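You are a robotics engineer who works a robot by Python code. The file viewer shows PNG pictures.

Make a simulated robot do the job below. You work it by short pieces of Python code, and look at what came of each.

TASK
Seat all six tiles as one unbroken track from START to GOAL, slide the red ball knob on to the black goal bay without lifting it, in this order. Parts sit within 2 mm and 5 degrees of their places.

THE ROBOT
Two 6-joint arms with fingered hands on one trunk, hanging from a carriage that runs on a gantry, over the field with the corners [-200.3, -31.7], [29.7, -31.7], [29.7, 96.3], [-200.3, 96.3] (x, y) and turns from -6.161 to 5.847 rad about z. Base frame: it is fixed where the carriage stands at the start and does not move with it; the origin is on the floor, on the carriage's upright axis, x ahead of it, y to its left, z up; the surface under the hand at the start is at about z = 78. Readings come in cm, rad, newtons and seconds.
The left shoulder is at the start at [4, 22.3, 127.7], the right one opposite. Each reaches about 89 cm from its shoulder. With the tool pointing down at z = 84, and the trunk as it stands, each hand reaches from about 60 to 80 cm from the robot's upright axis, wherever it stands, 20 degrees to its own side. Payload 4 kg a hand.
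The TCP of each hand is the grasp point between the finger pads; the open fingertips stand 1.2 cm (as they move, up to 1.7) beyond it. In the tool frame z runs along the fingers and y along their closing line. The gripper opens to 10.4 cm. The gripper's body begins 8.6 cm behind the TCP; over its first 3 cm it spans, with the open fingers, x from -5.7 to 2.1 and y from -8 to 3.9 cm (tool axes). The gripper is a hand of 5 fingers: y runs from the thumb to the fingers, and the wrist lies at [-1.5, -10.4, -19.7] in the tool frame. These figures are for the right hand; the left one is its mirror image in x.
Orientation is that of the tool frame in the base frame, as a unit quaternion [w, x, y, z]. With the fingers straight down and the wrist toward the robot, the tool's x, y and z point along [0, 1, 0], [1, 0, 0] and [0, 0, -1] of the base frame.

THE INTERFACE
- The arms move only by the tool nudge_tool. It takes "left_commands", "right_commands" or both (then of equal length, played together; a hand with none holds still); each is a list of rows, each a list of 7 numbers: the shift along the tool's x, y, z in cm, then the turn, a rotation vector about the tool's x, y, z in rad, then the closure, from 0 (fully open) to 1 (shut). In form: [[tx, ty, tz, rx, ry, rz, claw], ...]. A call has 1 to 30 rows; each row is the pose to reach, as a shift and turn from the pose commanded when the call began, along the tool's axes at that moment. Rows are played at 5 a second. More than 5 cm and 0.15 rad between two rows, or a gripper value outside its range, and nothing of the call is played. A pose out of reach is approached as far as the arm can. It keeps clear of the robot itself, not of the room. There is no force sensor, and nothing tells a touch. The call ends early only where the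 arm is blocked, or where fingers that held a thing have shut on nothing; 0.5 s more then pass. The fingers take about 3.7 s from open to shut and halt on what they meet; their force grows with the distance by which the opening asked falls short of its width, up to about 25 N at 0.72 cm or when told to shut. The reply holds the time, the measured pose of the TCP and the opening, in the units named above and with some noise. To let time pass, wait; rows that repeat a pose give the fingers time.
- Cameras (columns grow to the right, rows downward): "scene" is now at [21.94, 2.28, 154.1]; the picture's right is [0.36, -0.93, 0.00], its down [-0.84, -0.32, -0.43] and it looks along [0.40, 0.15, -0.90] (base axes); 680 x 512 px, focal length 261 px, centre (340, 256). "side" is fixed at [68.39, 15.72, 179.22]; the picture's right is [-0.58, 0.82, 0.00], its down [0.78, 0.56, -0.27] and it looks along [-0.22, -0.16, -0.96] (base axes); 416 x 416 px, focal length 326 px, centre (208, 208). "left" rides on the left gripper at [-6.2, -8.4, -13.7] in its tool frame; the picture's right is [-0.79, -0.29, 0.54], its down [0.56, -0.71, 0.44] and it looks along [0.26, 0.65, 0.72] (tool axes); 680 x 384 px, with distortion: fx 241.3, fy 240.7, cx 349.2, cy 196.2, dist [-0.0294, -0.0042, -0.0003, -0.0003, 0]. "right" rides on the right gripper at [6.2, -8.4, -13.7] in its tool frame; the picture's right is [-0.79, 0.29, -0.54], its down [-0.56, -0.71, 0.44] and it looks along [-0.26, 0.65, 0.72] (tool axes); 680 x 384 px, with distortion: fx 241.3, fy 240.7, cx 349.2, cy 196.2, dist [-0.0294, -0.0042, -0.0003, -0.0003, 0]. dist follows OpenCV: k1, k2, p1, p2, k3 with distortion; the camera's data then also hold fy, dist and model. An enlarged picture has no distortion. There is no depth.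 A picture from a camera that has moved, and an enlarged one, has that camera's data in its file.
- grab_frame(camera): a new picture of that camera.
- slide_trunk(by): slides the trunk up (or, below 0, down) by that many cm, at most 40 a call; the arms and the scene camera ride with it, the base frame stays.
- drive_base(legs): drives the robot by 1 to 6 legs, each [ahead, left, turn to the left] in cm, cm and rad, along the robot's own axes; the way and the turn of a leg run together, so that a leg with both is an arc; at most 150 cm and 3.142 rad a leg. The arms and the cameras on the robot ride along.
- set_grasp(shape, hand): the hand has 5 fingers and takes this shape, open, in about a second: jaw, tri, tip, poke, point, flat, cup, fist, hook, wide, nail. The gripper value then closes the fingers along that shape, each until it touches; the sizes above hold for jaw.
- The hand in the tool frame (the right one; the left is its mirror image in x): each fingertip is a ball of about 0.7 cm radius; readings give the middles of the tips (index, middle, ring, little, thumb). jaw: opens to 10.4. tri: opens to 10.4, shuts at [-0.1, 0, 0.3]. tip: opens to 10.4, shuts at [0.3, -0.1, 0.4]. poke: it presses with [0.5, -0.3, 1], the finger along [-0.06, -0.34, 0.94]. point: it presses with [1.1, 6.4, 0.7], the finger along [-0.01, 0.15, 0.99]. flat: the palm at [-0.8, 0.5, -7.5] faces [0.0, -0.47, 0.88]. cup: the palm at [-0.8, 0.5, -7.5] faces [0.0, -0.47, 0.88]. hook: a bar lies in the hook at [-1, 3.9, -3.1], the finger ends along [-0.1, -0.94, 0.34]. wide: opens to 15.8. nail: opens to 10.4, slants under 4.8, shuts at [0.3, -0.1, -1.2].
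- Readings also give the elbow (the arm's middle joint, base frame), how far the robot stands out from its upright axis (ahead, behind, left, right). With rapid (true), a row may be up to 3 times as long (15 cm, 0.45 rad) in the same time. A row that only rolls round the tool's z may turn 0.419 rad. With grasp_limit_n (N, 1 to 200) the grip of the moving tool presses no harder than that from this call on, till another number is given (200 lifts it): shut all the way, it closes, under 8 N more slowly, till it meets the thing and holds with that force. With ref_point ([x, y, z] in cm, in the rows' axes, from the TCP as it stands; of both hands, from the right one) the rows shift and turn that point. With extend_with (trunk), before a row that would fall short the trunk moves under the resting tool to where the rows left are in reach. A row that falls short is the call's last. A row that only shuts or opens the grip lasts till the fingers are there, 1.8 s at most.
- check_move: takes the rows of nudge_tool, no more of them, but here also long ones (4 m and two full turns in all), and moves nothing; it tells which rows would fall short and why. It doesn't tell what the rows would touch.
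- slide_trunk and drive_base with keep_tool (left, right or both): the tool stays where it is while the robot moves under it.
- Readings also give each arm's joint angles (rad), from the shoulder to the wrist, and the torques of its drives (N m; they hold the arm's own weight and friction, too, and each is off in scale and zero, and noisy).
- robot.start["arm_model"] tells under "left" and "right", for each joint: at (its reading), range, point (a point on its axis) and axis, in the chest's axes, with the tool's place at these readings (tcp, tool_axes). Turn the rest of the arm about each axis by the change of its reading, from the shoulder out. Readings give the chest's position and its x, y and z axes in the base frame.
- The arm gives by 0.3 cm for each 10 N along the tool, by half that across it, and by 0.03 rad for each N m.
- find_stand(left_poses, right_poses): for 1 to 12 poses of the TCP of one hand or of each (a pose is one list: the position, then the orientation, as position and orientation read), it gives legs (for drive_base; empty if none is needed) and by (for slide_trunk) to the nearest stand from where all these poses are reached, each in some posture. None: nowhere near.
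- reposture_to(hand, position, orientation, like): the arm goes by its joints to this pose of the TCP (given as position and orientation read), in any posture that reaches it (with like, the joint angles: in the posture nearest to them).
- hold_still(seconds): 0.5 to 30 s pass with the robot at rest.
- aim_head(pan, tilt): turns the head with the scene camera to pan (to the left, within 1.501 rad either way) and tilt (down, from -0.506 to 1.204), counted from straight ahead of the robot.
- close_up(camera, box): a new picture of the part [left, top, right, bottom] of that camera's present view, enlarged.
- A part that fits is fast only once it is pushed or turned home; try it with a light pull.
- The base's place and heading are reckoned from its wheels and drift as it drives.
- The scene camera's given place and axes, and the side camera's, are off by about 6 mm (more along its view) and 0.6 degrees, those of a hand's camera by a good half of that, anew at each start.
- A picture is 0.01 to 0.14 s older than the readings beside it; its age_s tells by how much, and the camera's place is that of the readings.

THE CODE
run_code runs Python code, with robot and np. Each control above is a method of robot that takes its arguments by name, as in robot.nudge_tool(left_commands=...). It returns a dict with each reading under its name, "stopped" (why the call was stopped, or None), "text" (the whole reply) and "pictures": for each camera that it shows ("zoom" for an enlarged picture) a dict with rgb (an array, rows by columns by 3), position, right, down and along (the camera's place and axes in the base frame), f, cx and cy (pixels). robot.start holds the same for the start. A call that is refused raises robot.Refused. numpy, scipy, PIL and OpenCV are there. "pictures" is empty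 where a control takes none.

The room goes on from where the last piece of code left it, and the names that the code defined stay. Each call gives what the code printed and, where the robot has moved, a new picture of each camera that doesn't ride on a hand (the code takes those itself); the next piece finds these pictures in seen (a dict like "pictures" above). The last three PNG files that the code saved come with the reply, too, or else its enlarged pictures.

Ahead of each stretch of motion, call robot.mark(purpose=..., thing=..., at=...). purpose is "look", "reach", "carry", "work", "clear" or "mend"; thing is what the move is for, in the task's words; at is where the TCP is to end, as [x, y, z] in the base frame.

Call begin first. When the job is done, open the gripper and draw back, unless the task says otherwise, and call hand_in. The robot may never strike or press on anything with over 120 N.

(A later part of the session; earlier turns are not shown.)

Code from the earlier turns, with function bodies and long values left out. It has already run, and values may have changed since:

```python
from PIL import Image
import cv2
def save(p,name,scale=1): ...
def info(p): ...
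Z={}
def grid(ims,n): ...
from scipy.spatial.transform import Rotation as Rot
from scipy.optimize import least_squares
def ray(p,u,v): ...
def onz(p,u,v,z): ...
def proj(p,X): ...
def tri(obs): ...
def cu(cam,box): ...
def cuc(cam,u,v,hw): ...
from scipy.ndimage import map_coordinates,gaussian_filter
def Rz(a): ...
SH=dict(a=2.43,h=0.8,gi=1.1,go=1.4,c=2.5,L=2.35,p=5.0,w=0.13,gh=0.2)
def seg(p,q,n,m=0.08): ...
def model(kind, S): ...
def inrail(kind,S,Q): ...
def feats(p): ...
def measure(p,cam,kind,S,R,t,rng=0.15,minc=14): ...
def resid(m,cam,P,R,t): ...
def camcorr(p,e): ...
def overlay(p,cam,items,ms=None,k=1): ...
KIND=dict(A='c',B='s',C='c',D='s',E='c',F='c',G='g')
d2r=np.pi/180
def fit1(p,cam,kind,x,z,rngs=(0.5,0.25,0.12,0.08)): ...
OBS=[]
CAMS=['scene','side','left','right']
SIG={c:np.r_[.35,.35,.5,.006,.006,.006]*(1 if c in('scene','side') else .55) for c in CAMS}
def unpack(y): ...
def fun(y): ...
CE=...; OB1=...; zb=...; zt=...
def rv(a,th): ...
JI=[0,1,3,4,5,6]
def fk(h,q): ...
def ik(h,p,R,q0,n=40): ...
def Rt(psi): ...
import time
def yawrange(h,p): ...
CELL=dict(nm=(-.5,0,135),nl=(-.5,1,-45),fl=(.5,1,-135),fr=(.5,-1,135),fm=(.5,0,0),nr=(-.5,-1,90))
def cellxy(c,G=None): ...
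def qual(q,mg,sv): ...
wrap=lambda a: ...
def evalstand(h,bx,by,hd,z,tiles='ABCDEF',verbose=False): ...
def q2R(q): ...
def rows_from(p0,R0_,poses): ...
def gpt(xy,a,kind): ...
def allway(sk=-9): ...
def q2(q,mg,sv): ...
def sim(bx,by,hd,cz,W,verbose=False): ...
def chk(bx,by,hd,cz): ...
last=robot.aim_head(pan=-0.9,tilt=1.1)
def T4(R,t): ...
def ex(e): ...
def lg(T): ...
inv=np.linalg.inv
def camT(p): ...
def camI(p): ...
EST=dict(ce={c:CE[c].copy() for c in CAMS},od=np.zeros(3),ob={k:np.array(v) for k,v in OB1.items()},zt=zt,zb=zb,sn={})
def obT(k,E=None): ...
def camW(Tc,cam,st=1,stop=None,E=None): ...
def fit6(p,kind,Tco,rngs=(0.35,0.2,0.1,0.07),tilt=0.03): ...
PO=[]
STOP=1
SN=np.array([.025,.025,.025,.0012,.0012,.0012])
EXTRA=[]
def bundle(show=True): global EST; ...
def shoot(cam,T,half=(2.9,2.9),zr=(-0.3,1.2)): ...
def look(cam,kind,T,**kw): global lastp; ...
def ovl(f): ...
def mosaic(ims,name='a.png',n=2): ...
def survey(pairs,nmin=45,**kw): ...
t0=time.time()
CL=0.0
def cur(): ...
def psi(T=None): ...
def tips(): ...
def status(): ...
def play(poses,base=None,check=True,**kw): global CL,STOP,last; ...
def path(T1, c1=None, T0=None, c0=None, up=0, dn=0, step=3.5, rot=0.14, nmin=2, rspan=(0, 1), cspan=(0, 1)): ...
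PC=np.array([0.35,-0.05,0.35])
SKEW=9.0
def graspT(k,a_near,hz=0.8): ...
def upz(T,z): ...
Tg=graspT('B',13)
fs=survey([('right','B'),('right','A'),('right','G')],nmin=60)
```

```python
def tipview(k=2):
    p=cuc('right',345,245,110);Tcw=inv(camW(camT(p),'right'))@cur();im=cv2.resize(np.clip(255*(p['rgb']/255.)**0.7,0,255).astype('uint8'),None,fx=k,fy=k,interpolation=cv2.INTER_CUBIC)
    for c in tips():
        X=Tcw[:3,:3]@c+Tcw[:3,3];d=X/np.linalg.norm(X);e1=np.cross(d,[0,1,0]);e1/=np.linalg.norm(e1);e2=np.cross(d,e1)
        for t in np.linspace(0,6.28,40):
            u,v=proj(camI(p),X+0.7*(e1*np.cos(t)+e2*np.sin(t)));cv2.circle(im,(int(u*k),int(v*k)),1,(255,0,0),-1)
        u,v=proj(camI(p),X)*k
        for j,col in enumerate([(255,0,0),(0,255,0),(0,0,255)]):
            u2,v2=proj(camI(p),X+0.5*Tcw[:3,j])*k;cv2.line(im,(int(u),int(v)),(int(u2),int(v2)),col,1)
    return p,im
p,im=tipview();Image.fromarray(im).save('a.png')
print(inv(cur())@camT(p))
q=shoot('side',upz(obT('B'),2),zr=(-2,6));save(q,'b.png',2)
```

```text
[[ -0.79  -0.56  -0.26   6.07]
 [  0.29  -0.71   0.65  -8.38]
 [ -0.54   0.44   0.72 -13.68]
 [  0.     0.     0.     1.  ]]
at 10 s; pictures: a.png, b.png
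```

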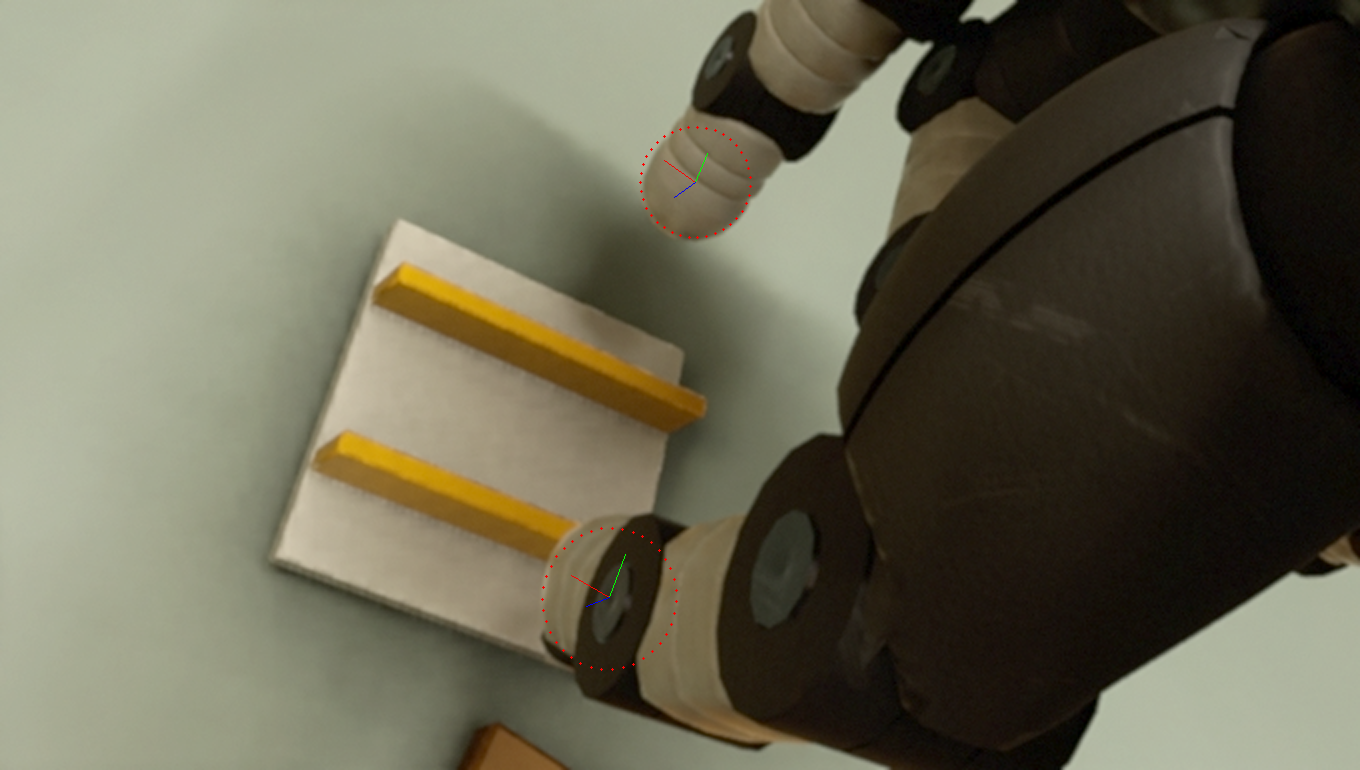

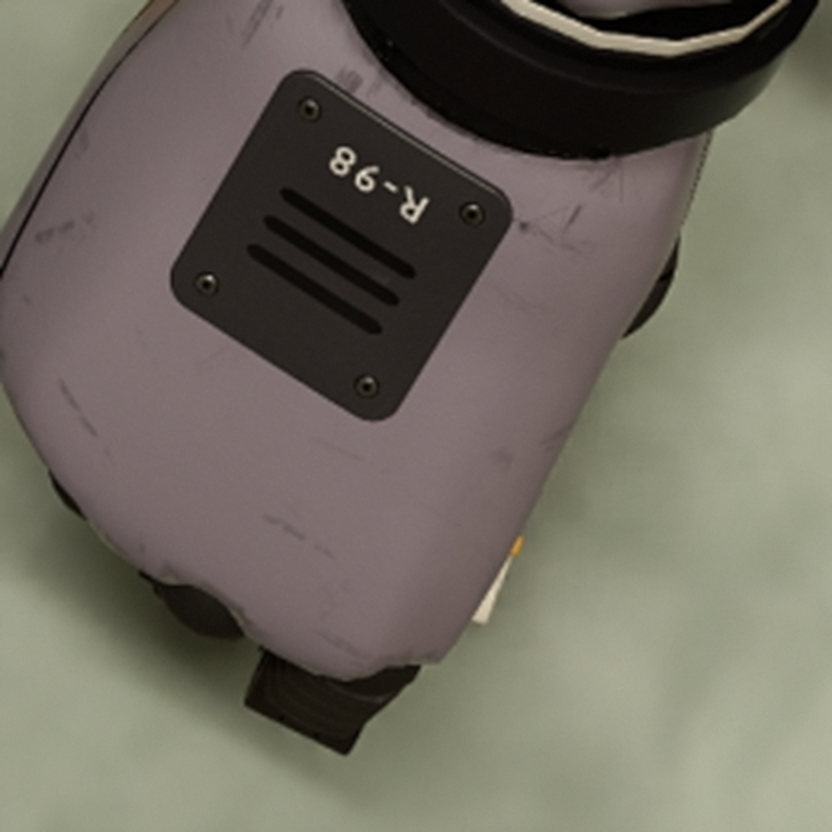

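```python
s0=robot.start
Ta=inv(T4(q2R(s0['right_orientation']),s0['right_position']))@camT(Z['rD'])
Tb=inv(T4(q2R([0.0,0.316,0.949,0.001]),[67.22,24.27,112.81]))@[o for o in PO if o['cam']=='right' and o['stop']==1][0]['Tc']
print(Ta[:3,3],Tb[:3,3],lg(inv(Ta)@Tb)*[1,1,1,57,57,57]);TTC=Ta@ex(lg(inv(Ta)@Tb)/2)
_c={}
def cur():
    if STOP not in _c: _c[STOP]=camT(robot.grab_frame(camera='right')['pictures']['right'])@inv(TTC)
    return _c[STOP].copy()
for i in range(3):
    _c.clear();T=cur();print(T[:3,3],psi(T),T[:2,2]*57.3)
print('asked',upz(Tg,3.2)[:3,3],psi(Tg),'first pic',(PO[-1]['Tc']@inv(TTC))[:3,3])
def tipfit(p):
    Tcw=inv(camW(camT(p),'right'))@cur();X=Tcw[:3,:3]@tips()[0]+Tcw[:3,3];d=X/np.linalg.norm(X);e1=np.cross([0,1,0],d);e1/=np.linalg.norm(e1);e2=np.cross(d,e1);im=feats(p);pts=[]
    rr=np.linspace(0.4,1.0,61)
    for t in np.linspace(50,200,25)*d2r:
        q=proj(camI(p),X+rr[:,None]*(e1*np.cos(t)+e2*np.sin(t)));c=np.stack([map_coordinates(im[...,j],[q[:,1]-.5,q[:,0]-.5],order=1) for j in range(3)],1)
        g=-np.gradient(gaussian_filter((c[:,0]-c[:,1])/c.sum(1),2));r_=rr[g.argmax()];pts.append([r_*np.cos(t),r_*np.sin(t)])
    pts=np.array(pts);r=least_squares(lambda x:np.r_[np.linalg.norm(pts-x[:2],axis=1)-x[2],(x[2]-.69)*0.5],[0,0,.7],loss='soft_l1',f_scale=0.02)
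    print('tip off',r.x,np.median(abs(r.fun)));Y=X+e1*r.x[0]+e2*r.x[1];return Y/np.linalg.norm(Y)
p,im=tipview();Image.fromarray(im[:400,400:1000]).resize((1200,800)).save('a.png');dtip=tipfit(p);ctip=tips()[0].copy()
def tipres(E):
    T=inv(TTC@ex(E['ce']['right']));return np.cross(T[:3,:3]@ctip+T[:3,3],dtip)/0.05
EXTRA[:]=[tipres];bundle()
```

```text
[  6.19  -8.5  -13.63] [  6.01  -8.62 -13.66] [ 0.12  0.17 -0.06 -0.   -0.11 -0.13]
[67.   19.64 83.13] 4.224029933138355 [-0.18  0.06]
[67.   19.64 83.13] 4.224029933138355 [-0.18  0.06]
[67.   19.64 83.13] 4.224029933138355 [-0.18  0.06]
asked [66.88 19.76 83.12] 3.9054013184251906 first pic [67.   19.64 83.13]
tip off [-0.09  0.22  0.62] 0.01233443027174469
chi [1.46 2.92 0.69 0.77 0.85 0.65 0.76 1.19 2.01 0.77 1.05 0.59 1.5  0.97] od [ 0.01 -0.06  0.01] ceR [-0.2  -0.51 -1.25 -0.2  -0.49 -0.7 ]
{'A': (array([48.87, 30.97]), 115.1), 'B': (array([66.91, 20.15]), -77.1), 'C': (array([76.75,  8.7 ]), -38.8), 'D': (array([70.37, -7.21]), -32.1), 'E': (array([58.47, -7.  ]), -64.3), 'F': (array([48.51, -9.94]), -74.3), 'G': (array([57.26,  9.3 ]), 0.1)} 78.95 78.97 sd [0.07 0.05 0.   0.1  0.1 ]
at 10 s; pictures: a.png
```

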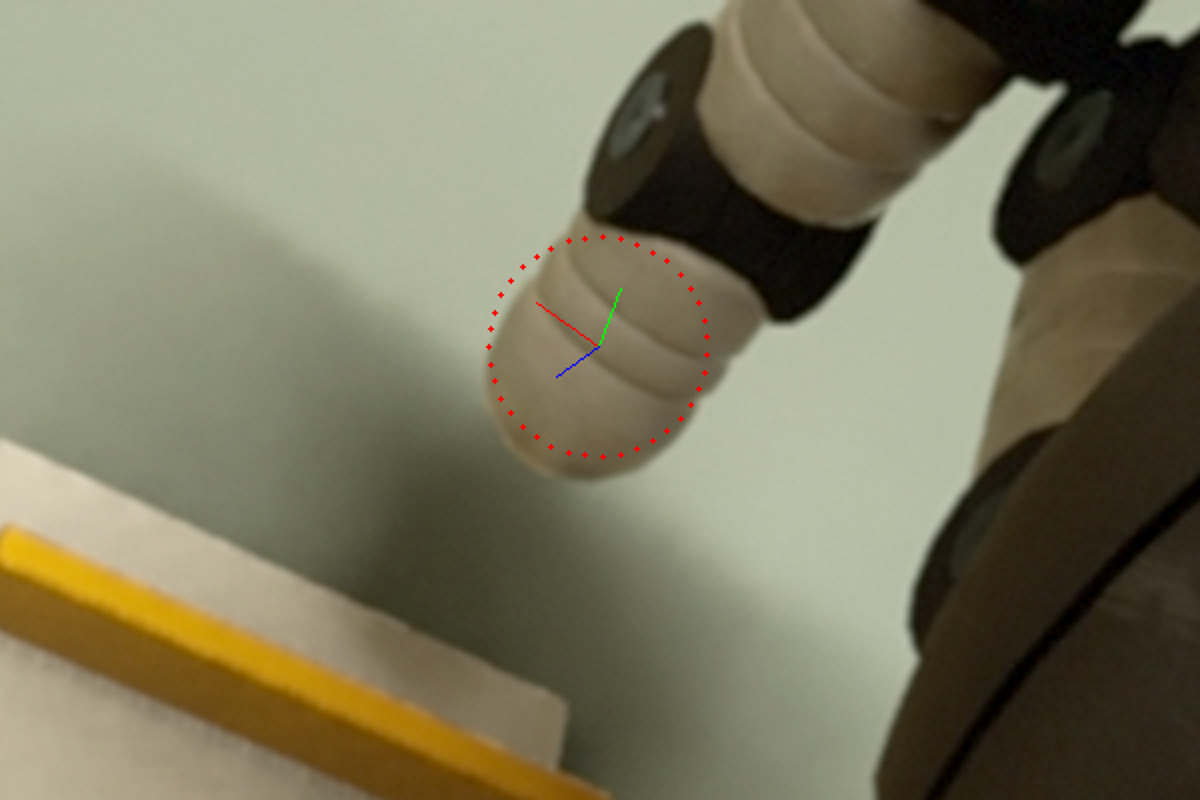

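```python
TTC[:3,3]=[6.18,-8.43,-13.66];SN=np.array([.06,.06,.06,.002,.002,.002])
def tipres(E):
    T=inv(TTC@ex(E['ce']['right']));return np.cross(T[:3,:3]@(ctip+[0,-0.05,0.06])+T[:3,3],dtip)/0.08
EXTRA[:]=[tipres];bundle()
def meas():
    A=T4(q2R(last['right_orientation']),last['right_position']);B=camT(robot.grab_frame(camera='right')['pictures']['right'])@inv(TTC);return A@ex(lg(inv(A)@B)/2)
CMD=upz(Tg,3.2);CMD=CMD@ex(lg(inv(CMD)@meas())*0.6)
def cur(): return CMD.copy()
def status():
    T=meas();print('t',last['time_s'],'stop',last['stopped'],'pos',T[:3,3],'err',T[:3,3]-CMD[:3,3],'psi',round(psi(T),2),'tilt',T[:2,2]*57.3,'w',last['right_width'],'tips',*tips(),'tq',np.array(last['right_joint torques'])[JI],'cz',last['chest position'][2])
def play(poses,check=True,free=True,**kw):
    global last,CL,STOP,CMD
    B=cur();rows=rows_from(B[:3,3],B[:3,:3],poses)
    if check:
        t=robot.check_move(right_commands=rows)['text']
        if not t.startswith('every row'): print(t);raise RuntimeError('not in reach')
    last=robot.nudge_tool(right_commands=rows,**kw);CL=poses[-1][2];STOP+=1;CMD=T4(poses[-1][1],poses[-1][0]);status()
    if last['stopped']: print(last['text'][:600]);raise RuntimeError('stopped')
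    if free: CMD=CMD@ex(lg(inv(CMD)@meas())*0.3)
def inTool(f,key='Tp'): return TTC@ex(EST['ce']['right'])@f[key]
PC=np.array([0.37,-0.05,0.35]);SKEW=9.5
Tg=graspT('B',13,0.8);print(Tg[:3,3],psi(Tg),cur()[:3,3],'tile via tool',(cur()@inTool(PO[-1]))[:3,3])
```

```text
chi [1.41 2.94 0.68 0.75 0.82 0.68 0.76 1.12 2.   0.74 1.03 0.6  1.6  0.78] od [-0.02 -0.04  0.01] ceR [-0.38  0.27 -0.94 -0.46 -0.62 -0.5 ]
{'A': (array([48.79, 30.89]), 115.0), 'B': (array([66.82, 20.06]), -77.2), 'C': (array([76.66,  8.61]), -38.8), 'D': (array([70.27, -7.3 ]), -32.1), 'E': (array([58.37, -7.08]), -64.3), 'F': (array([ 48.41, -10.02]), -74.3), 'G': (array([57.17,  9.22]), 0.1)} 78.81 78.83 sd [0.09 0.07 0.   0.13 0.13]
[66.9  19.69 79.96] 3.337979351469628 [66.87 19.66 83.12] tile via tool [66.87 20.2  78.82]
at 10 s; pictures: none, as the robot has not moved
```

```python
def hold(T,c,n=1): return [(T[:3,3].copy(),T[:3,:3].copy(),c)]*n
def inhand(k,guess,**kw):
    T=camT(robot.grab_frame(camera='right')['pictures']['right'])@inv(TTC)
    f=look('right',KIND[k],T@guess,tilt=0.1,**kw)
    if f is None: mosaic([lastp['rgb']]);raise RuntimeError('tile not found')
    H=inTool(f);print('in hand n',f['n'],'err',round(f['err'],3),'moved',lg(inv(guess)@H)*[1,1,1,57.3,57.3,57.3],'sd',f['sd']*[1,1,1,57.3,57.3,57.3],'at',H[:3,3],'tilt',(cur()@H)[:2,2]*57.3);return H,f
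Tg[:2,3]+=[0.02,0.07]
play(path(Tg,step=1.5)+hold(Tg,1.0),free=False,grasp_limit_n=8)
H,f=inhand('B',inv(Tg)@obT('B'));mosaic([ovl(f)]);Image.fromarray(tipview()[1]).save('b.png')
```

```text
t 12.4 stop None pos [66.9  19.64 79.94] err [-0.01 -0.13 -0.02] psi 3.31 tilt [-0.26 -0.13] w 2.61 tips [0.7  1.74 0.4 ] [-0.01 -2.07  0.32] tq [21.94  7.71  9.37 -1.67  0.62  0.04] cz 136.69
in hand n 53 err 0.003 moved [-0.15 -0.05  0.04  0.43 -0.52  0.46] sd [0.03 0.04 0.09 0.56 1.35 0.37] at [ 0.44 -0.15  1.11] tilt [-0.53  0.41]
at 12 s; pictures: scene, side, a.png, b.png
```

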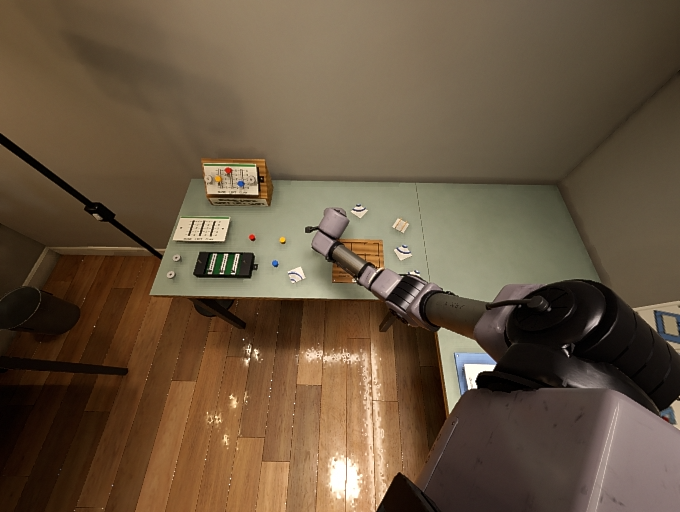

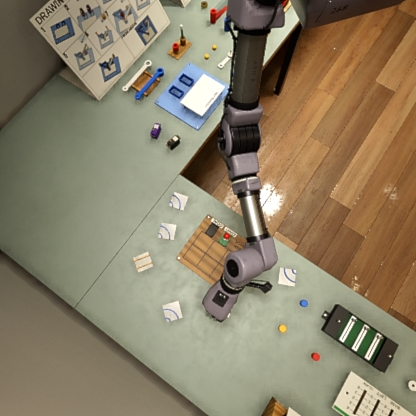

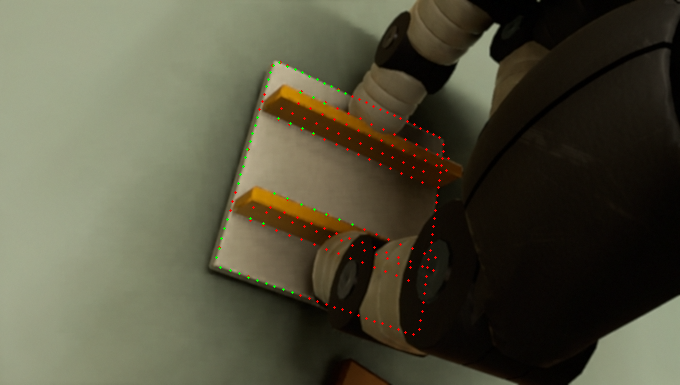

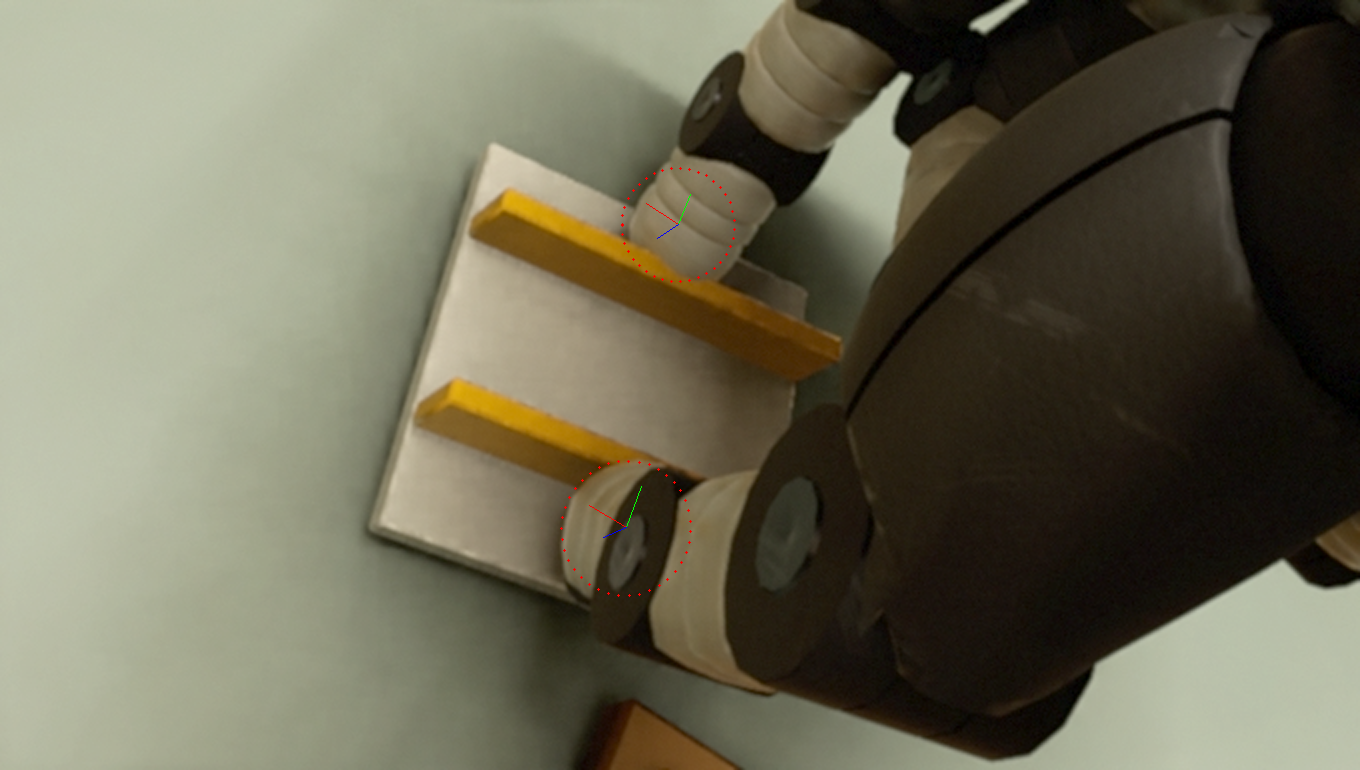

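```python
def measure(p,cam,kind,S,R,t,rng=0.15,minc=7):
    P,T,N,lab=model(kind,S); o=(np.array(cam['position'])-t)@R
    V=o-P;V/=np.linalg.norm(V,axis=1)[:,None];fn=(V*N).sum(1)
    ok=(lab==0)|(((lab==1)|(lab==3))&(fn<0))|(((lab==2)|(lab==4))&(fn>0.0))
    if kind in'cs':
        s=np.linspace(0.06,2.2,60)
        for off in(0.02,0.12,):
            sg=np.where(lab==0,-1,1)[:,None]
            ok&=~inrail(kind,S,(P+N*off*sg)[:,None]+V[:,None]*s[None,:,None]).any(1)
    if kind=='g': ok&=GMASK(P,V)
    W=P@R.T+t;uv=proj(cam,W);tu=proj(cam,W+0.01*T@R.T)-uv;n=np.c_[-tu[:,1],tu[:,0]];n/=np.linalg.norm(n,axis=1)[:,None]
    nu=((proj(cam,W+0.01*N@R.T)-uv)*n).sum(1)*100;n*=np.sign(nu)[:,None]
    dep=(W-cam['position'])@cam['along'];sc_=cam['f']/np.maximum(dep,1)
    im=feats(p);H,Wd=im.shape[:2];out=[]
    for i in np.where(ok&(dep>3))[0]:
        r=max(3,rng*sc_[i]);k=int(max(2.5,0.05*sc_[i])*2);s=np.arange(-r-k/2,r+k/2+.01,0.5);q=uv[i]+s[:,None]*n[i]
        if q.min()<1 or q[:,0].max()>Wd-2 or q[:,1].max()>H-2: continue
        c=np.stack([map_coordinates(im[...,j],[q[:,1]-.5,q[:,0]-.5],order=1) for j in range(3)],1)
        if lab[i]==0: f=c[:,0]*.5+c[:,2]*.5
        elif lab[i] in(1,2): f=-c[:,0] if kind=='c' else -c[:,2]
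        else: f=-c[:,0]
        g=-(np.gradient(gaussian_filter(f,1.2)));g2=g.copy();g2[:k]=-1e9;g2[-k:]=-1e9;j=int(np.argmax(g2))
        if j<=k or j>=len(s)-k-1: continue
        ci,co=c[j-k],c[j+k]
        if f[j-k]-f[j+k]<minc: continue
        white=lambda c:c[0]>48 and c[0]>=c[1]-1 and c[2]>0.56*c[0]
        if lab[i]==0 and not white(ci): continue
        if lab[i] in(1,2):
            if kind=='c' and not ci[2]>ci[0]+8: continue
            if kind=='s' and not ci[2]<0.55*ci[0]: continue
            if not(white(co) or(lab[i]==1 and co[1]>co[0] and co[1]>co[2])): continue
        if lab[i]>2 and not(co[2]<0.6*co[0] and co[0]>co[1]*1.15 and ci[0]<0.75*co[0]): continue
        d=0.5*(g[j-1]-g[j+1])/(g[j-1]-2*g[j]+g[j+1]-1e-9)
        out.append((i,*(uv[i]+(s[j]+0.5*np.clip(d,-1,1))*n[i]),*n[i],sc_[i]))
    return np.array(out).reshape(-1,6)
COVER=[]  # (cell, height) of tiles that hide the grid
def GMASK(P,V):
    ok=np.ones(len(P),bool)
    for c,h in COVER:
        for hh in(h-0.45,h):
            Q=P+V*(hh-P[:,2:])/V[:,2:];ok&=np.abs(Q[:,:2]-np.array(CELL[c][:2])*5).max(1)>2.58
    return ok
def wcam(p,cam,st=1,stop=None):
    T=camW(camT(p),cam,st,stop);return dict(position=T[:3,3],right=T[:3,0],down=T[:3,1],along=T[:3,2],f=p['f'],cx=p['cx'],cy=p['cy'])
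for z in(78.0,78.3,78.6): print(z,[onz(wcam(Z['lD'],'left',0),u,v,z)[:2] for u,v in((440,2),(675,35))],[onz(wcam(Z['sdD'],'side',0),u,v,z)[:2] for u,v in((2,68),(54,2))])
cS=wcam(Z['lS'],'left',0);cs2=wcam(Z['scS'],'scene',0)
X,e=tri([(cS,497/2,322/2),(cs2,264,110)]);print('bay rail top',X,e,[(round(z,2),proj(cS,[X[0],X[1],z])*2) for z in X[2]-np.array([1,1.4,1.5,1.6])])
THK=0.55
def seatT(k,c,near):
    G=EST['ob']['G'];a=CELL[c][2]*d2r+G[2]-(45 if KIND[k]=='c' else 90)*d2r
    if KIND[k]=='s' and near is not None: a=near+((a-near+np.pi/2)%np.pi-np.pi/2)
    return T4(Rz(a),np.r_[cellxy(c,G),EST['zb']+THK])
def toolfor(Ts,H,level=True):
    T=Ts@inv(H)
    if level:
        R=Rt(psi(T));T=T4(R,Ts[:3,3]-R@H[:3,3])
    return T
H,f=inhand('B',H)
Ts=seatT('B','fm',EST['ob']['B'][2]);Tp=toolfor(Ts,H)
robot.mark(purpose='carry',thing='straight tile',at=Tp[:3,3].tolist())
play(path(upz(Tp,1.2),up=3.0,dn=1.2,step=2.5))
H,f=inhand('B',H);COVER[:]=[('fm',THK+1.2)]
fs=survey([('right','G')],nmin=50);mosaic([ovl(f)]+[ovl(x) for x in fs]);bundle()
```

```text
78.0 [array([ 74.75, -15.82]), array([ 68.78, -15.88])] [array([ 70.36, -15.79]), array([ 67.78, -15.78])]
78.3 [array([ 74.5 , -15.47]), array([ 68.57, -15.53])] [array([ 70.35, -15.69]), array([ 67.79, -15.68])]
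78.6 [array([ 74.25, -15.12]), array([ 68.37, -15.18])] [array([ 70.35, -15.6 ]), array([ 67.79, -15.59])]
bay rail top [51.98 10.56 80.56] [0.04, 0.04] [(np.float64(79.56), array([472.4, 369.1])), (np.float64(79.16), array([462.03, 386.19])), (np.float64(79.06), array([459.47, 390.41])), (np.float64(78.96), array([456.93, 394.61]))]
in hand n 69 err 0.008 moved [ 0.01  0.01  0.    0.29 -0.98  0.05] sd [0.03 0.04 0.07 0.5  0.91 0.36] at [ 0.43 -0.14  1.11] tilt [-1.04  1.3 ]
t 14.6 stop None pos [59.63  8.72 81.64] err [-0.1  -0.05 -0.05] psi -10.14 tilt [0.23 0.11] w 2.22 tips [0.7  1.74 0.4 ] [-0.01 -2.07  0.32] tq [13.64  8.4   8.89 -2.2   0.53  0.13] cz 136.69
in hand n 72 err 0.007 moved [ 0.01 -0.   -0.06 -0.68  0.98  1.12] sd [0.03 0.04 0.08 0.51 0.88 0.36] at [ 0.42 -0.14  1.17] tilt [-0.09  0.51]
right G 158 0.009 [-0.11  0.04  0.01  0.18  0.1  -0.04] 
chi [2.95 0.68 0.75 0.81 0.69 0.78 1.14 2.   0.73 1.03 0.63 1.63 0.8  0.7 ] od [-0.02 -0.03  0.01] ceR [-0.41  0.2  -0.88 -0.43 -0.66 -0.56]
{'A': (array([48.77, 30.91]), 115.0), 'B': (array([66.8 , 20.08]), -77.2), 'C': (array([76.63,  8.63]), -38.8), 'D': (array([70.24, -7.28]), -32.1), 'E': (array([58.35, -7.06]), -64.3), 'F': (array([ 48.39, -10.  ]), -74.3), 'G': (array([57.15,  9.24]), 0.1)} 78.81 78.83 sd [0.08 0.07 0.   0.12 0.12]
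at 15 s; pictures: scene, side, a.png
```

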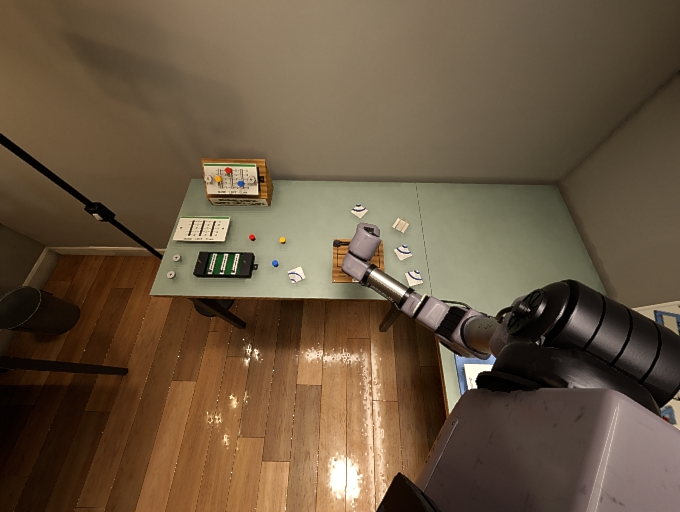

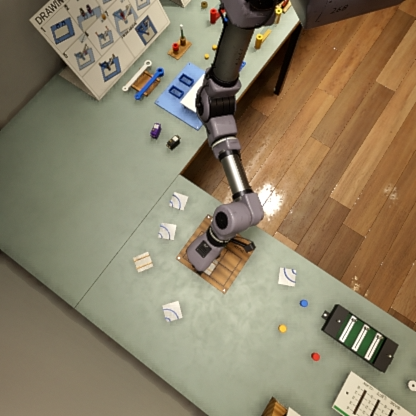

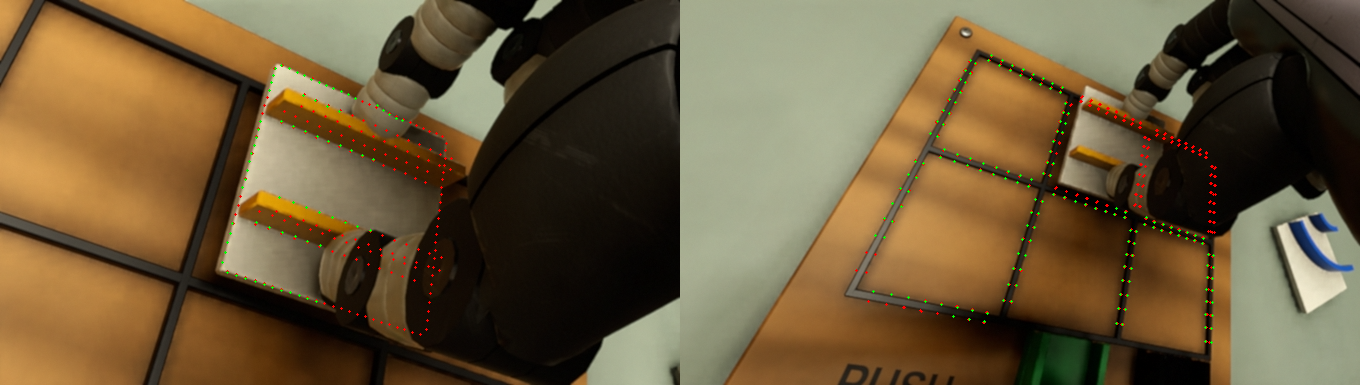

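```python
THK=0.7
def rel(k,c,f):
    Tw=camW(f['Tc'],'right',1,STOP)@f['Tp'];Ts=seatT(k,c,np.arctan2(Tw[1,0],Tw[0,0]))
    d=Tw[:3,3]-Ts[:3,3];a=Rot.from_matrix(Tw[:3,:3]@Ts[:3,:3].T).as_rotvec();print('tile - seat',d,'deg',a*57.3);return d,a,Tw
def corrected(d,a,Tw,dz=0):
    T=cur();R=Rz(-a[2]);return T4(R@T[:3,:3],Tw[:3,3]+R@(T[:3,3]-Tw[:3,3])-d+[0,0,dz])
d,a,Tw=rel('B','fm',f);print('direct',lg(inv(fs[0]['Tp'])@f['Tp']))
Tp=corrected(d,a,Tw,-0.08)
play(path(Tp,dn=0.6,step=0.7,nmin=3),free=False)
H,f=inhand('B',H);COVER[:]=[('fm',THK)]
fs=survey([('right','G')],nmin=50);bundle(False);d,a,Tw=rel('B','fm',f);mosaic([ovl(f)]+[ovl(x) for x in fs]);save(f['p'],'b.png',2)
```

```text
tile - seat [-0.07 -0.11  0.98] deg [-0.42 -0.28  0.87]
direct [ 2.43 -0.11  1.68 -0.   -0.01 -1.56]
t 15.7 stop None pos [59.77  8.79 80.59] err [ 0.01 -0.07 -0.03] psi -11.0 tilt [0.14 0.04] w 2.22 tips [0.7  1.74 0.4 ] [-0.01 -2.07  0.32] tq [13.52  8.54  8.89 -2.11  0.6   0.1 ] cz 136.69
in hand n 73 err 0.008 moved [-0.01  0.02  0.01 -0.04 -0.51 -0.05] sd [0.03 0.04 0.08 0.51 0.85 0.36] at [ 0.43 -0.12  1.16] tilt [-0.04  1.02]
right G 145 0.011 [ 0.05 -0.01 -0.04  0.03 -0.05 -0.01] 
tile - seat [ 0.02 -0.02 -0.06] deg [-0.97 -0.06 -0.04]
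at 16 s; pictures: scene, side, a.png, b.png
```

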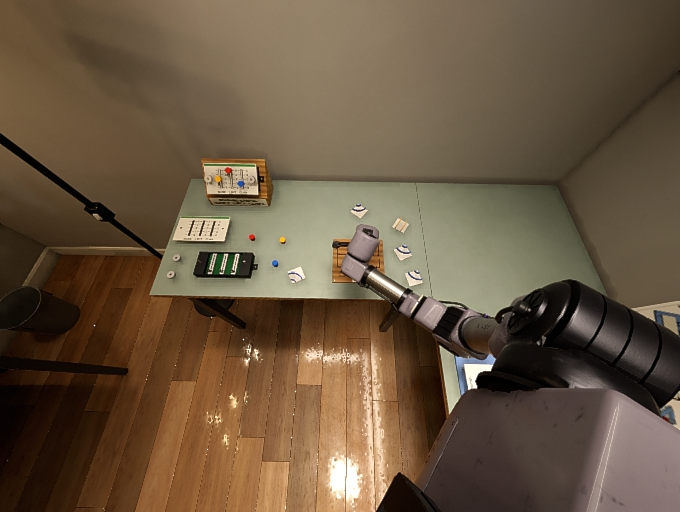

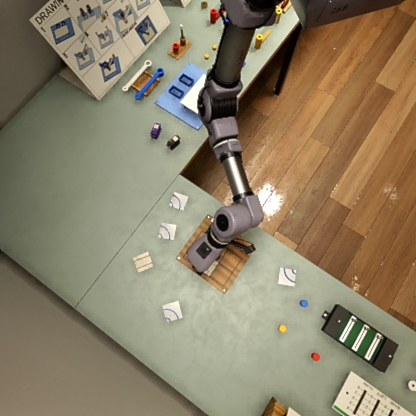

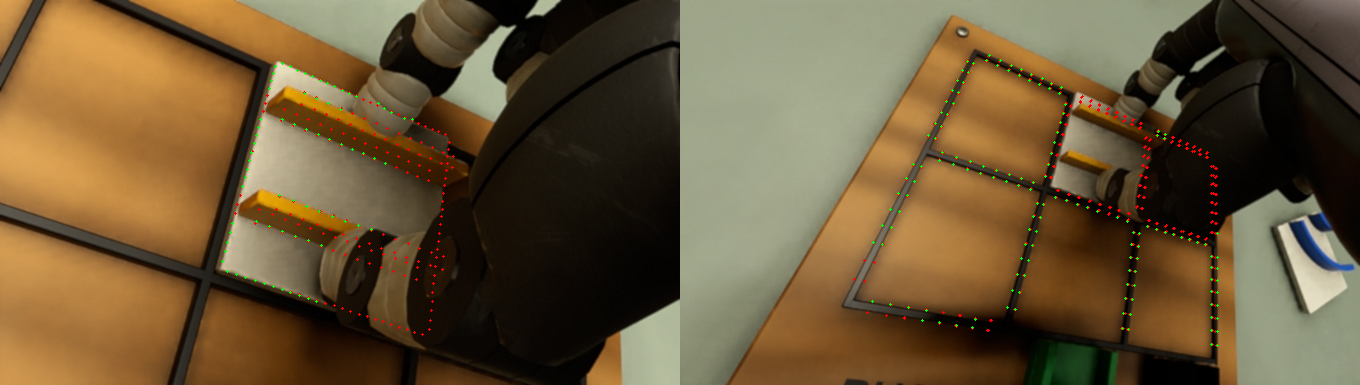

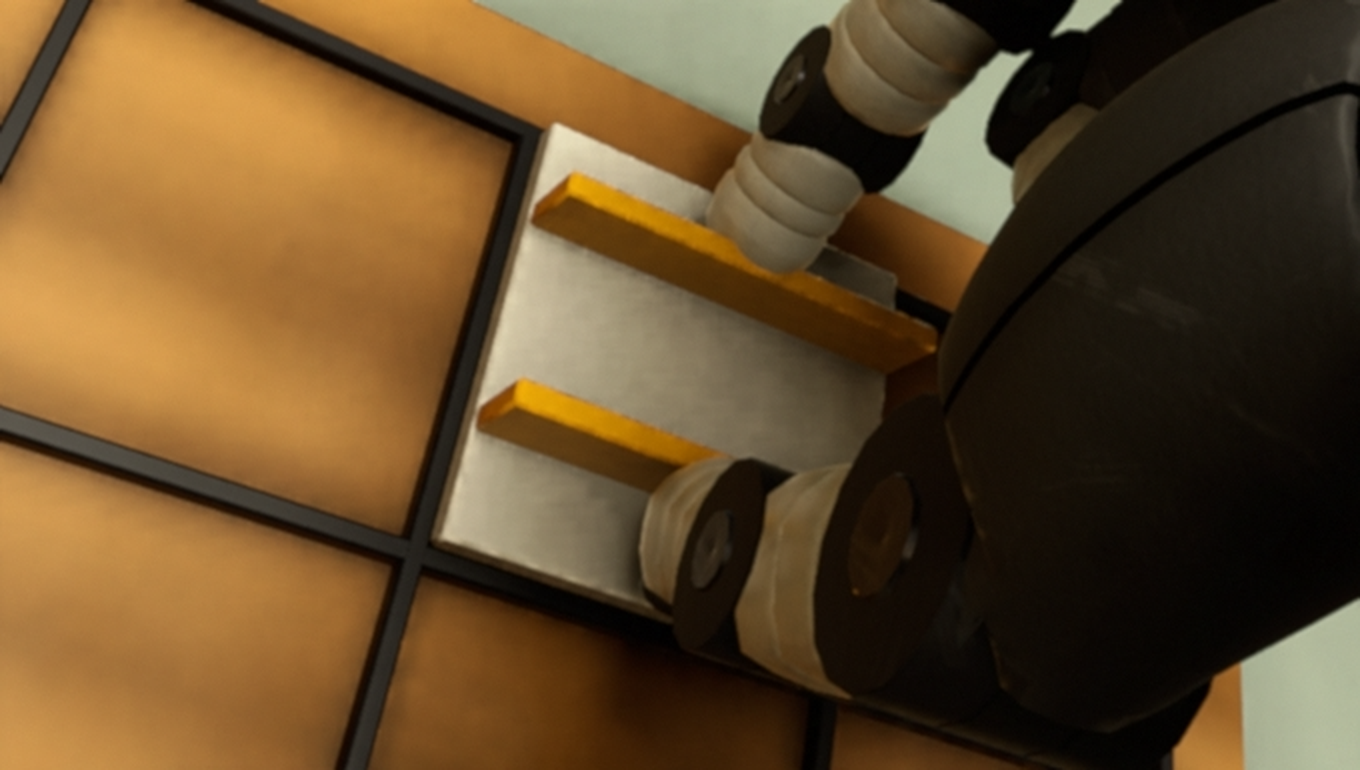

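```python
play(path(upz(cur(),-0.2),nmin=1),free=False)
H,f=inhand('B',H)
fs=survey([('right','G')],nmin=50);bundle(False);d,a,Tw=rel('B','fm',f);save(f['p'],'b.png',2)
```

```text
t 16.2 stop None pos [59.8   8.81 80.54] err [ 0.04 -0.05  0.12] psi -10.99 tilt [0.2 0.1] w 2.26 tips [0.7  1.74 0.4 ] [-0.01 -2.07  0.32] tq [12.58  9.03  7.72 -1.57  0.62  0.2 ] cz 136.69
in hand n 74 err 0.007 moved [ 0.   -0.02  0.02  0.08  0.39  0.  ] sd [0.03 0.03 0.07 0.48 0.6  0.29] at [ 0.43 -0.14  1.14] tilt [-0.12  0.62]
right G 148 0.01 [ 0.03 -0.01 -0.03  0.07  0.02 -0.01] 
tile - seat [ 0.04  0.01 -0.08] deg [-0.53 -0.19 -0.  ]
at 16 s; pictures: scene, side, b.png
```

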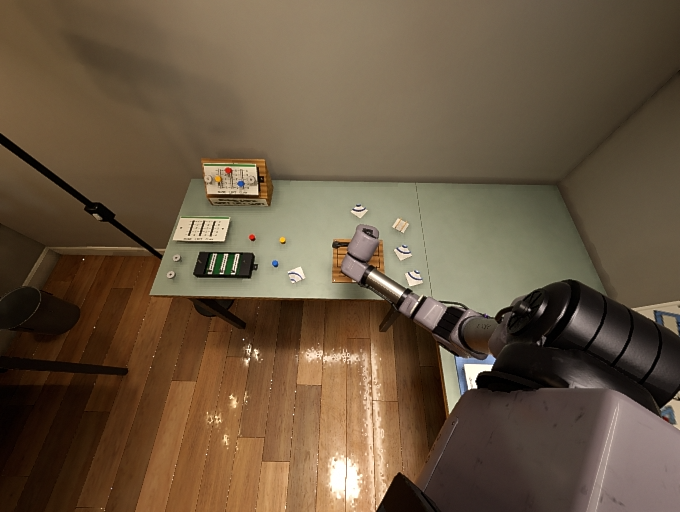

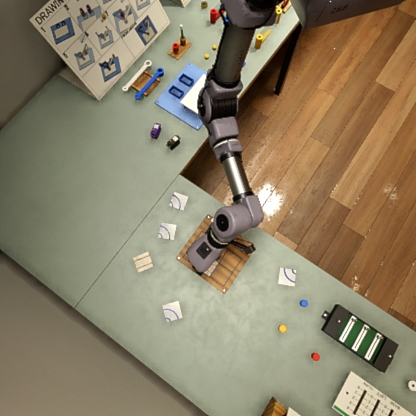

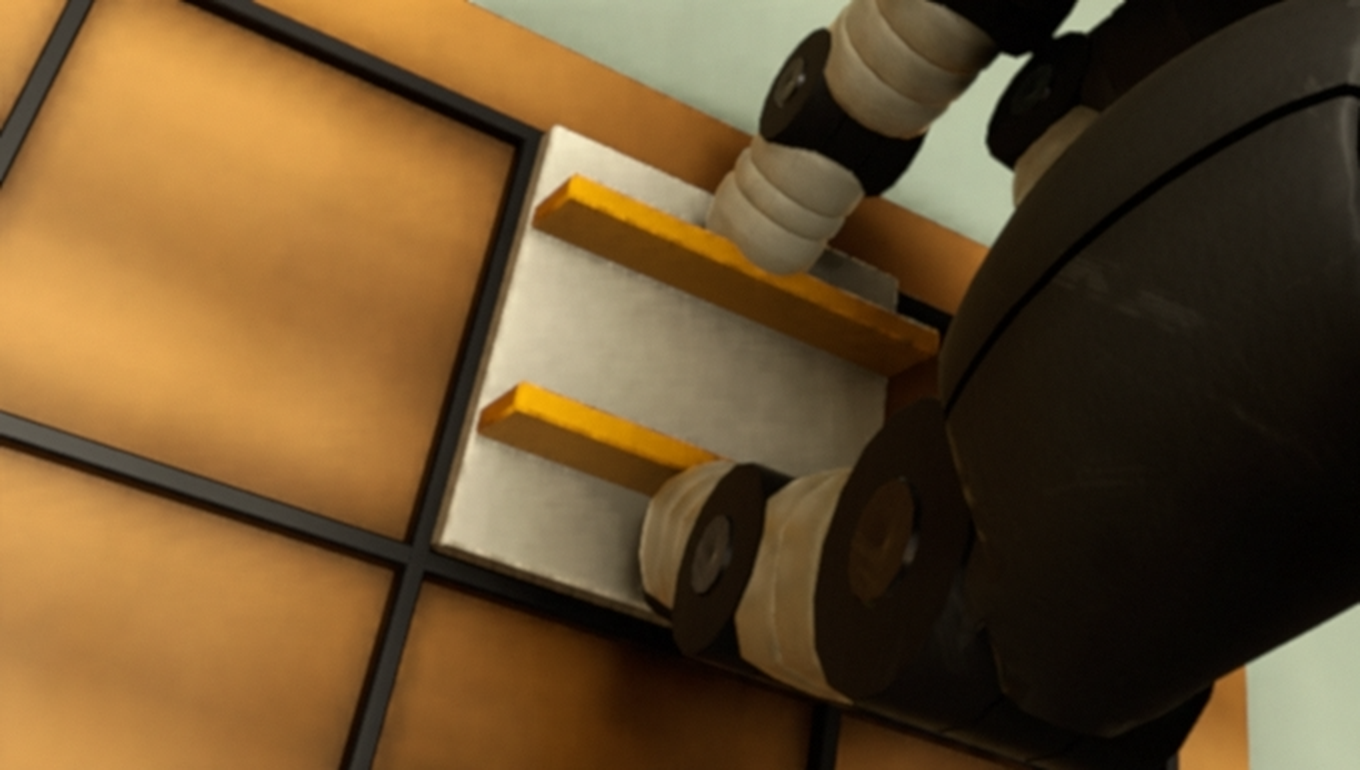

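```python
THK=0.63;PC=np.array([0.35,-0.14,0.35]);SKEW=10.0
PLACED={'B':('fm',seatT('B','fm',EST['ob']['B'][2]))}
def leave_and_hover(k,a,name,prev,up=4.5,dn=1.5,c=0.63,**kw):
    global Tg
    T=cur();robot.mark(purpose='clear',thing=prev,at=upz(T,up)[:3,3].tolist())
    Tg=graspT(k,a);ps=path(upz(Tg,3.0),0.63,T0=T,c0=c,up=up,dn=dn,**kw)
    t=robot.check_move(right_commands=rows_from(T[:3,3],T[:3,:3],ps))['text']
    if not t.startswith('every row'): print(t);raise RuntimeError('reach')
    play(hold(T,c),free=False)
    robot.mark(purpose='reach',thing=name,at=Tg[:3,3].tolist());play(ps)
def checkplaced(cams=('side','scene'),ks=None):
    ims=[];COVER[:]=[(c,THK) for c,_ in PLACED.values()]
    for cam in cams:
        for k in ks or PLACED:
            c,Ts=PLACED[k];Ts=seatT(k,c,np.arctan2(Ts[1,0],Ts[0,0]));f=look(cam,KIND[k],Ts,rngs=(0.2,0.12,0.08),tilt=0.08)
            if f is None or f['n']<30: print(cam,k,'hidden');continue
            Tw=camW(f['Tc'],cam,1,STOP)@f['Tp'];print(cam,k,c,f['n'],round(f['err'],3),Tw[:3,3]-Ts[:3,3],Rot.from_matrix(Tw[:3,:3]@Ts[:3,:3].T).as_rotvec()*57.3)
        p=shoot(cam,obT('G')@ex([-2,0,0,0,0,0]),(7.5,7.9))
        if p is not None: ims.append(p['rgb'])
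    return ims
leave_and_hover('C',6,'curved tile','straight tile')
fs=survey([('right','C')]);bundle();mosaic([ovl(x) for x in fs]+checkplaced())
```

```text
t 17.8 stop None pos [59.7   8.82 80.38] err [-0.06 -0.05 -0.03] psi -10.99 tilt [0.19 0.11] w 3.93 tips [0.79 2.59 0.42] [-0.04 -2.71  0.29] tq [12.88  8.92  9.34 -2.02  0.45  0.2 ] cz 136.69
t 20.1 stop None pos [77.75  8.34 82.95] err [-0.06 -0.03  0.01] psi -4.05 tilt [-0.11 -0.14] w 3.95 tips [0.79 2.59 0.42] [-0.04 -2.71  0.29] tq [20.33 15.02  8.7  -1.66  0.63  0.09] cz 136.69
right C 102 0.004 [-0.02  0.08  0.09  0.13  0.04 -0.17] 
chi [0.83 0.7  0.77 1.13 2.   0.75 0.98 0.61 1.6  0.75 0.7  0.34 0.38 0.93] od [-0.01 -0.04  0.01] ceR [-0.41  0.22 -0.88 -0.42 -0.62 -0.72]
{'A': (array([48.78, 30.9 ]), 115.1), 'B': (array([66.82, 20.08]), -77.1), 'C': (array([76.66,  8.63]), -38.8), 'D': (array([70.27, -7.28]), -32.1), 'E': (array([58.38, -7.06]), -64.3), 'F': (array([ 48.42, -10.01]), -74.3), 'G': (array([57.17,  9.24]), 0.1)} 78.81 78.82 sd [0.08 0.07 0.   0.12 0.12]
side B hidden
scene B fm 133 0.007 [ 0.13 -0.   -0.08] [-0.18  0.01 -0.02]
at 20 s; pictures: scene, side, a.png
```

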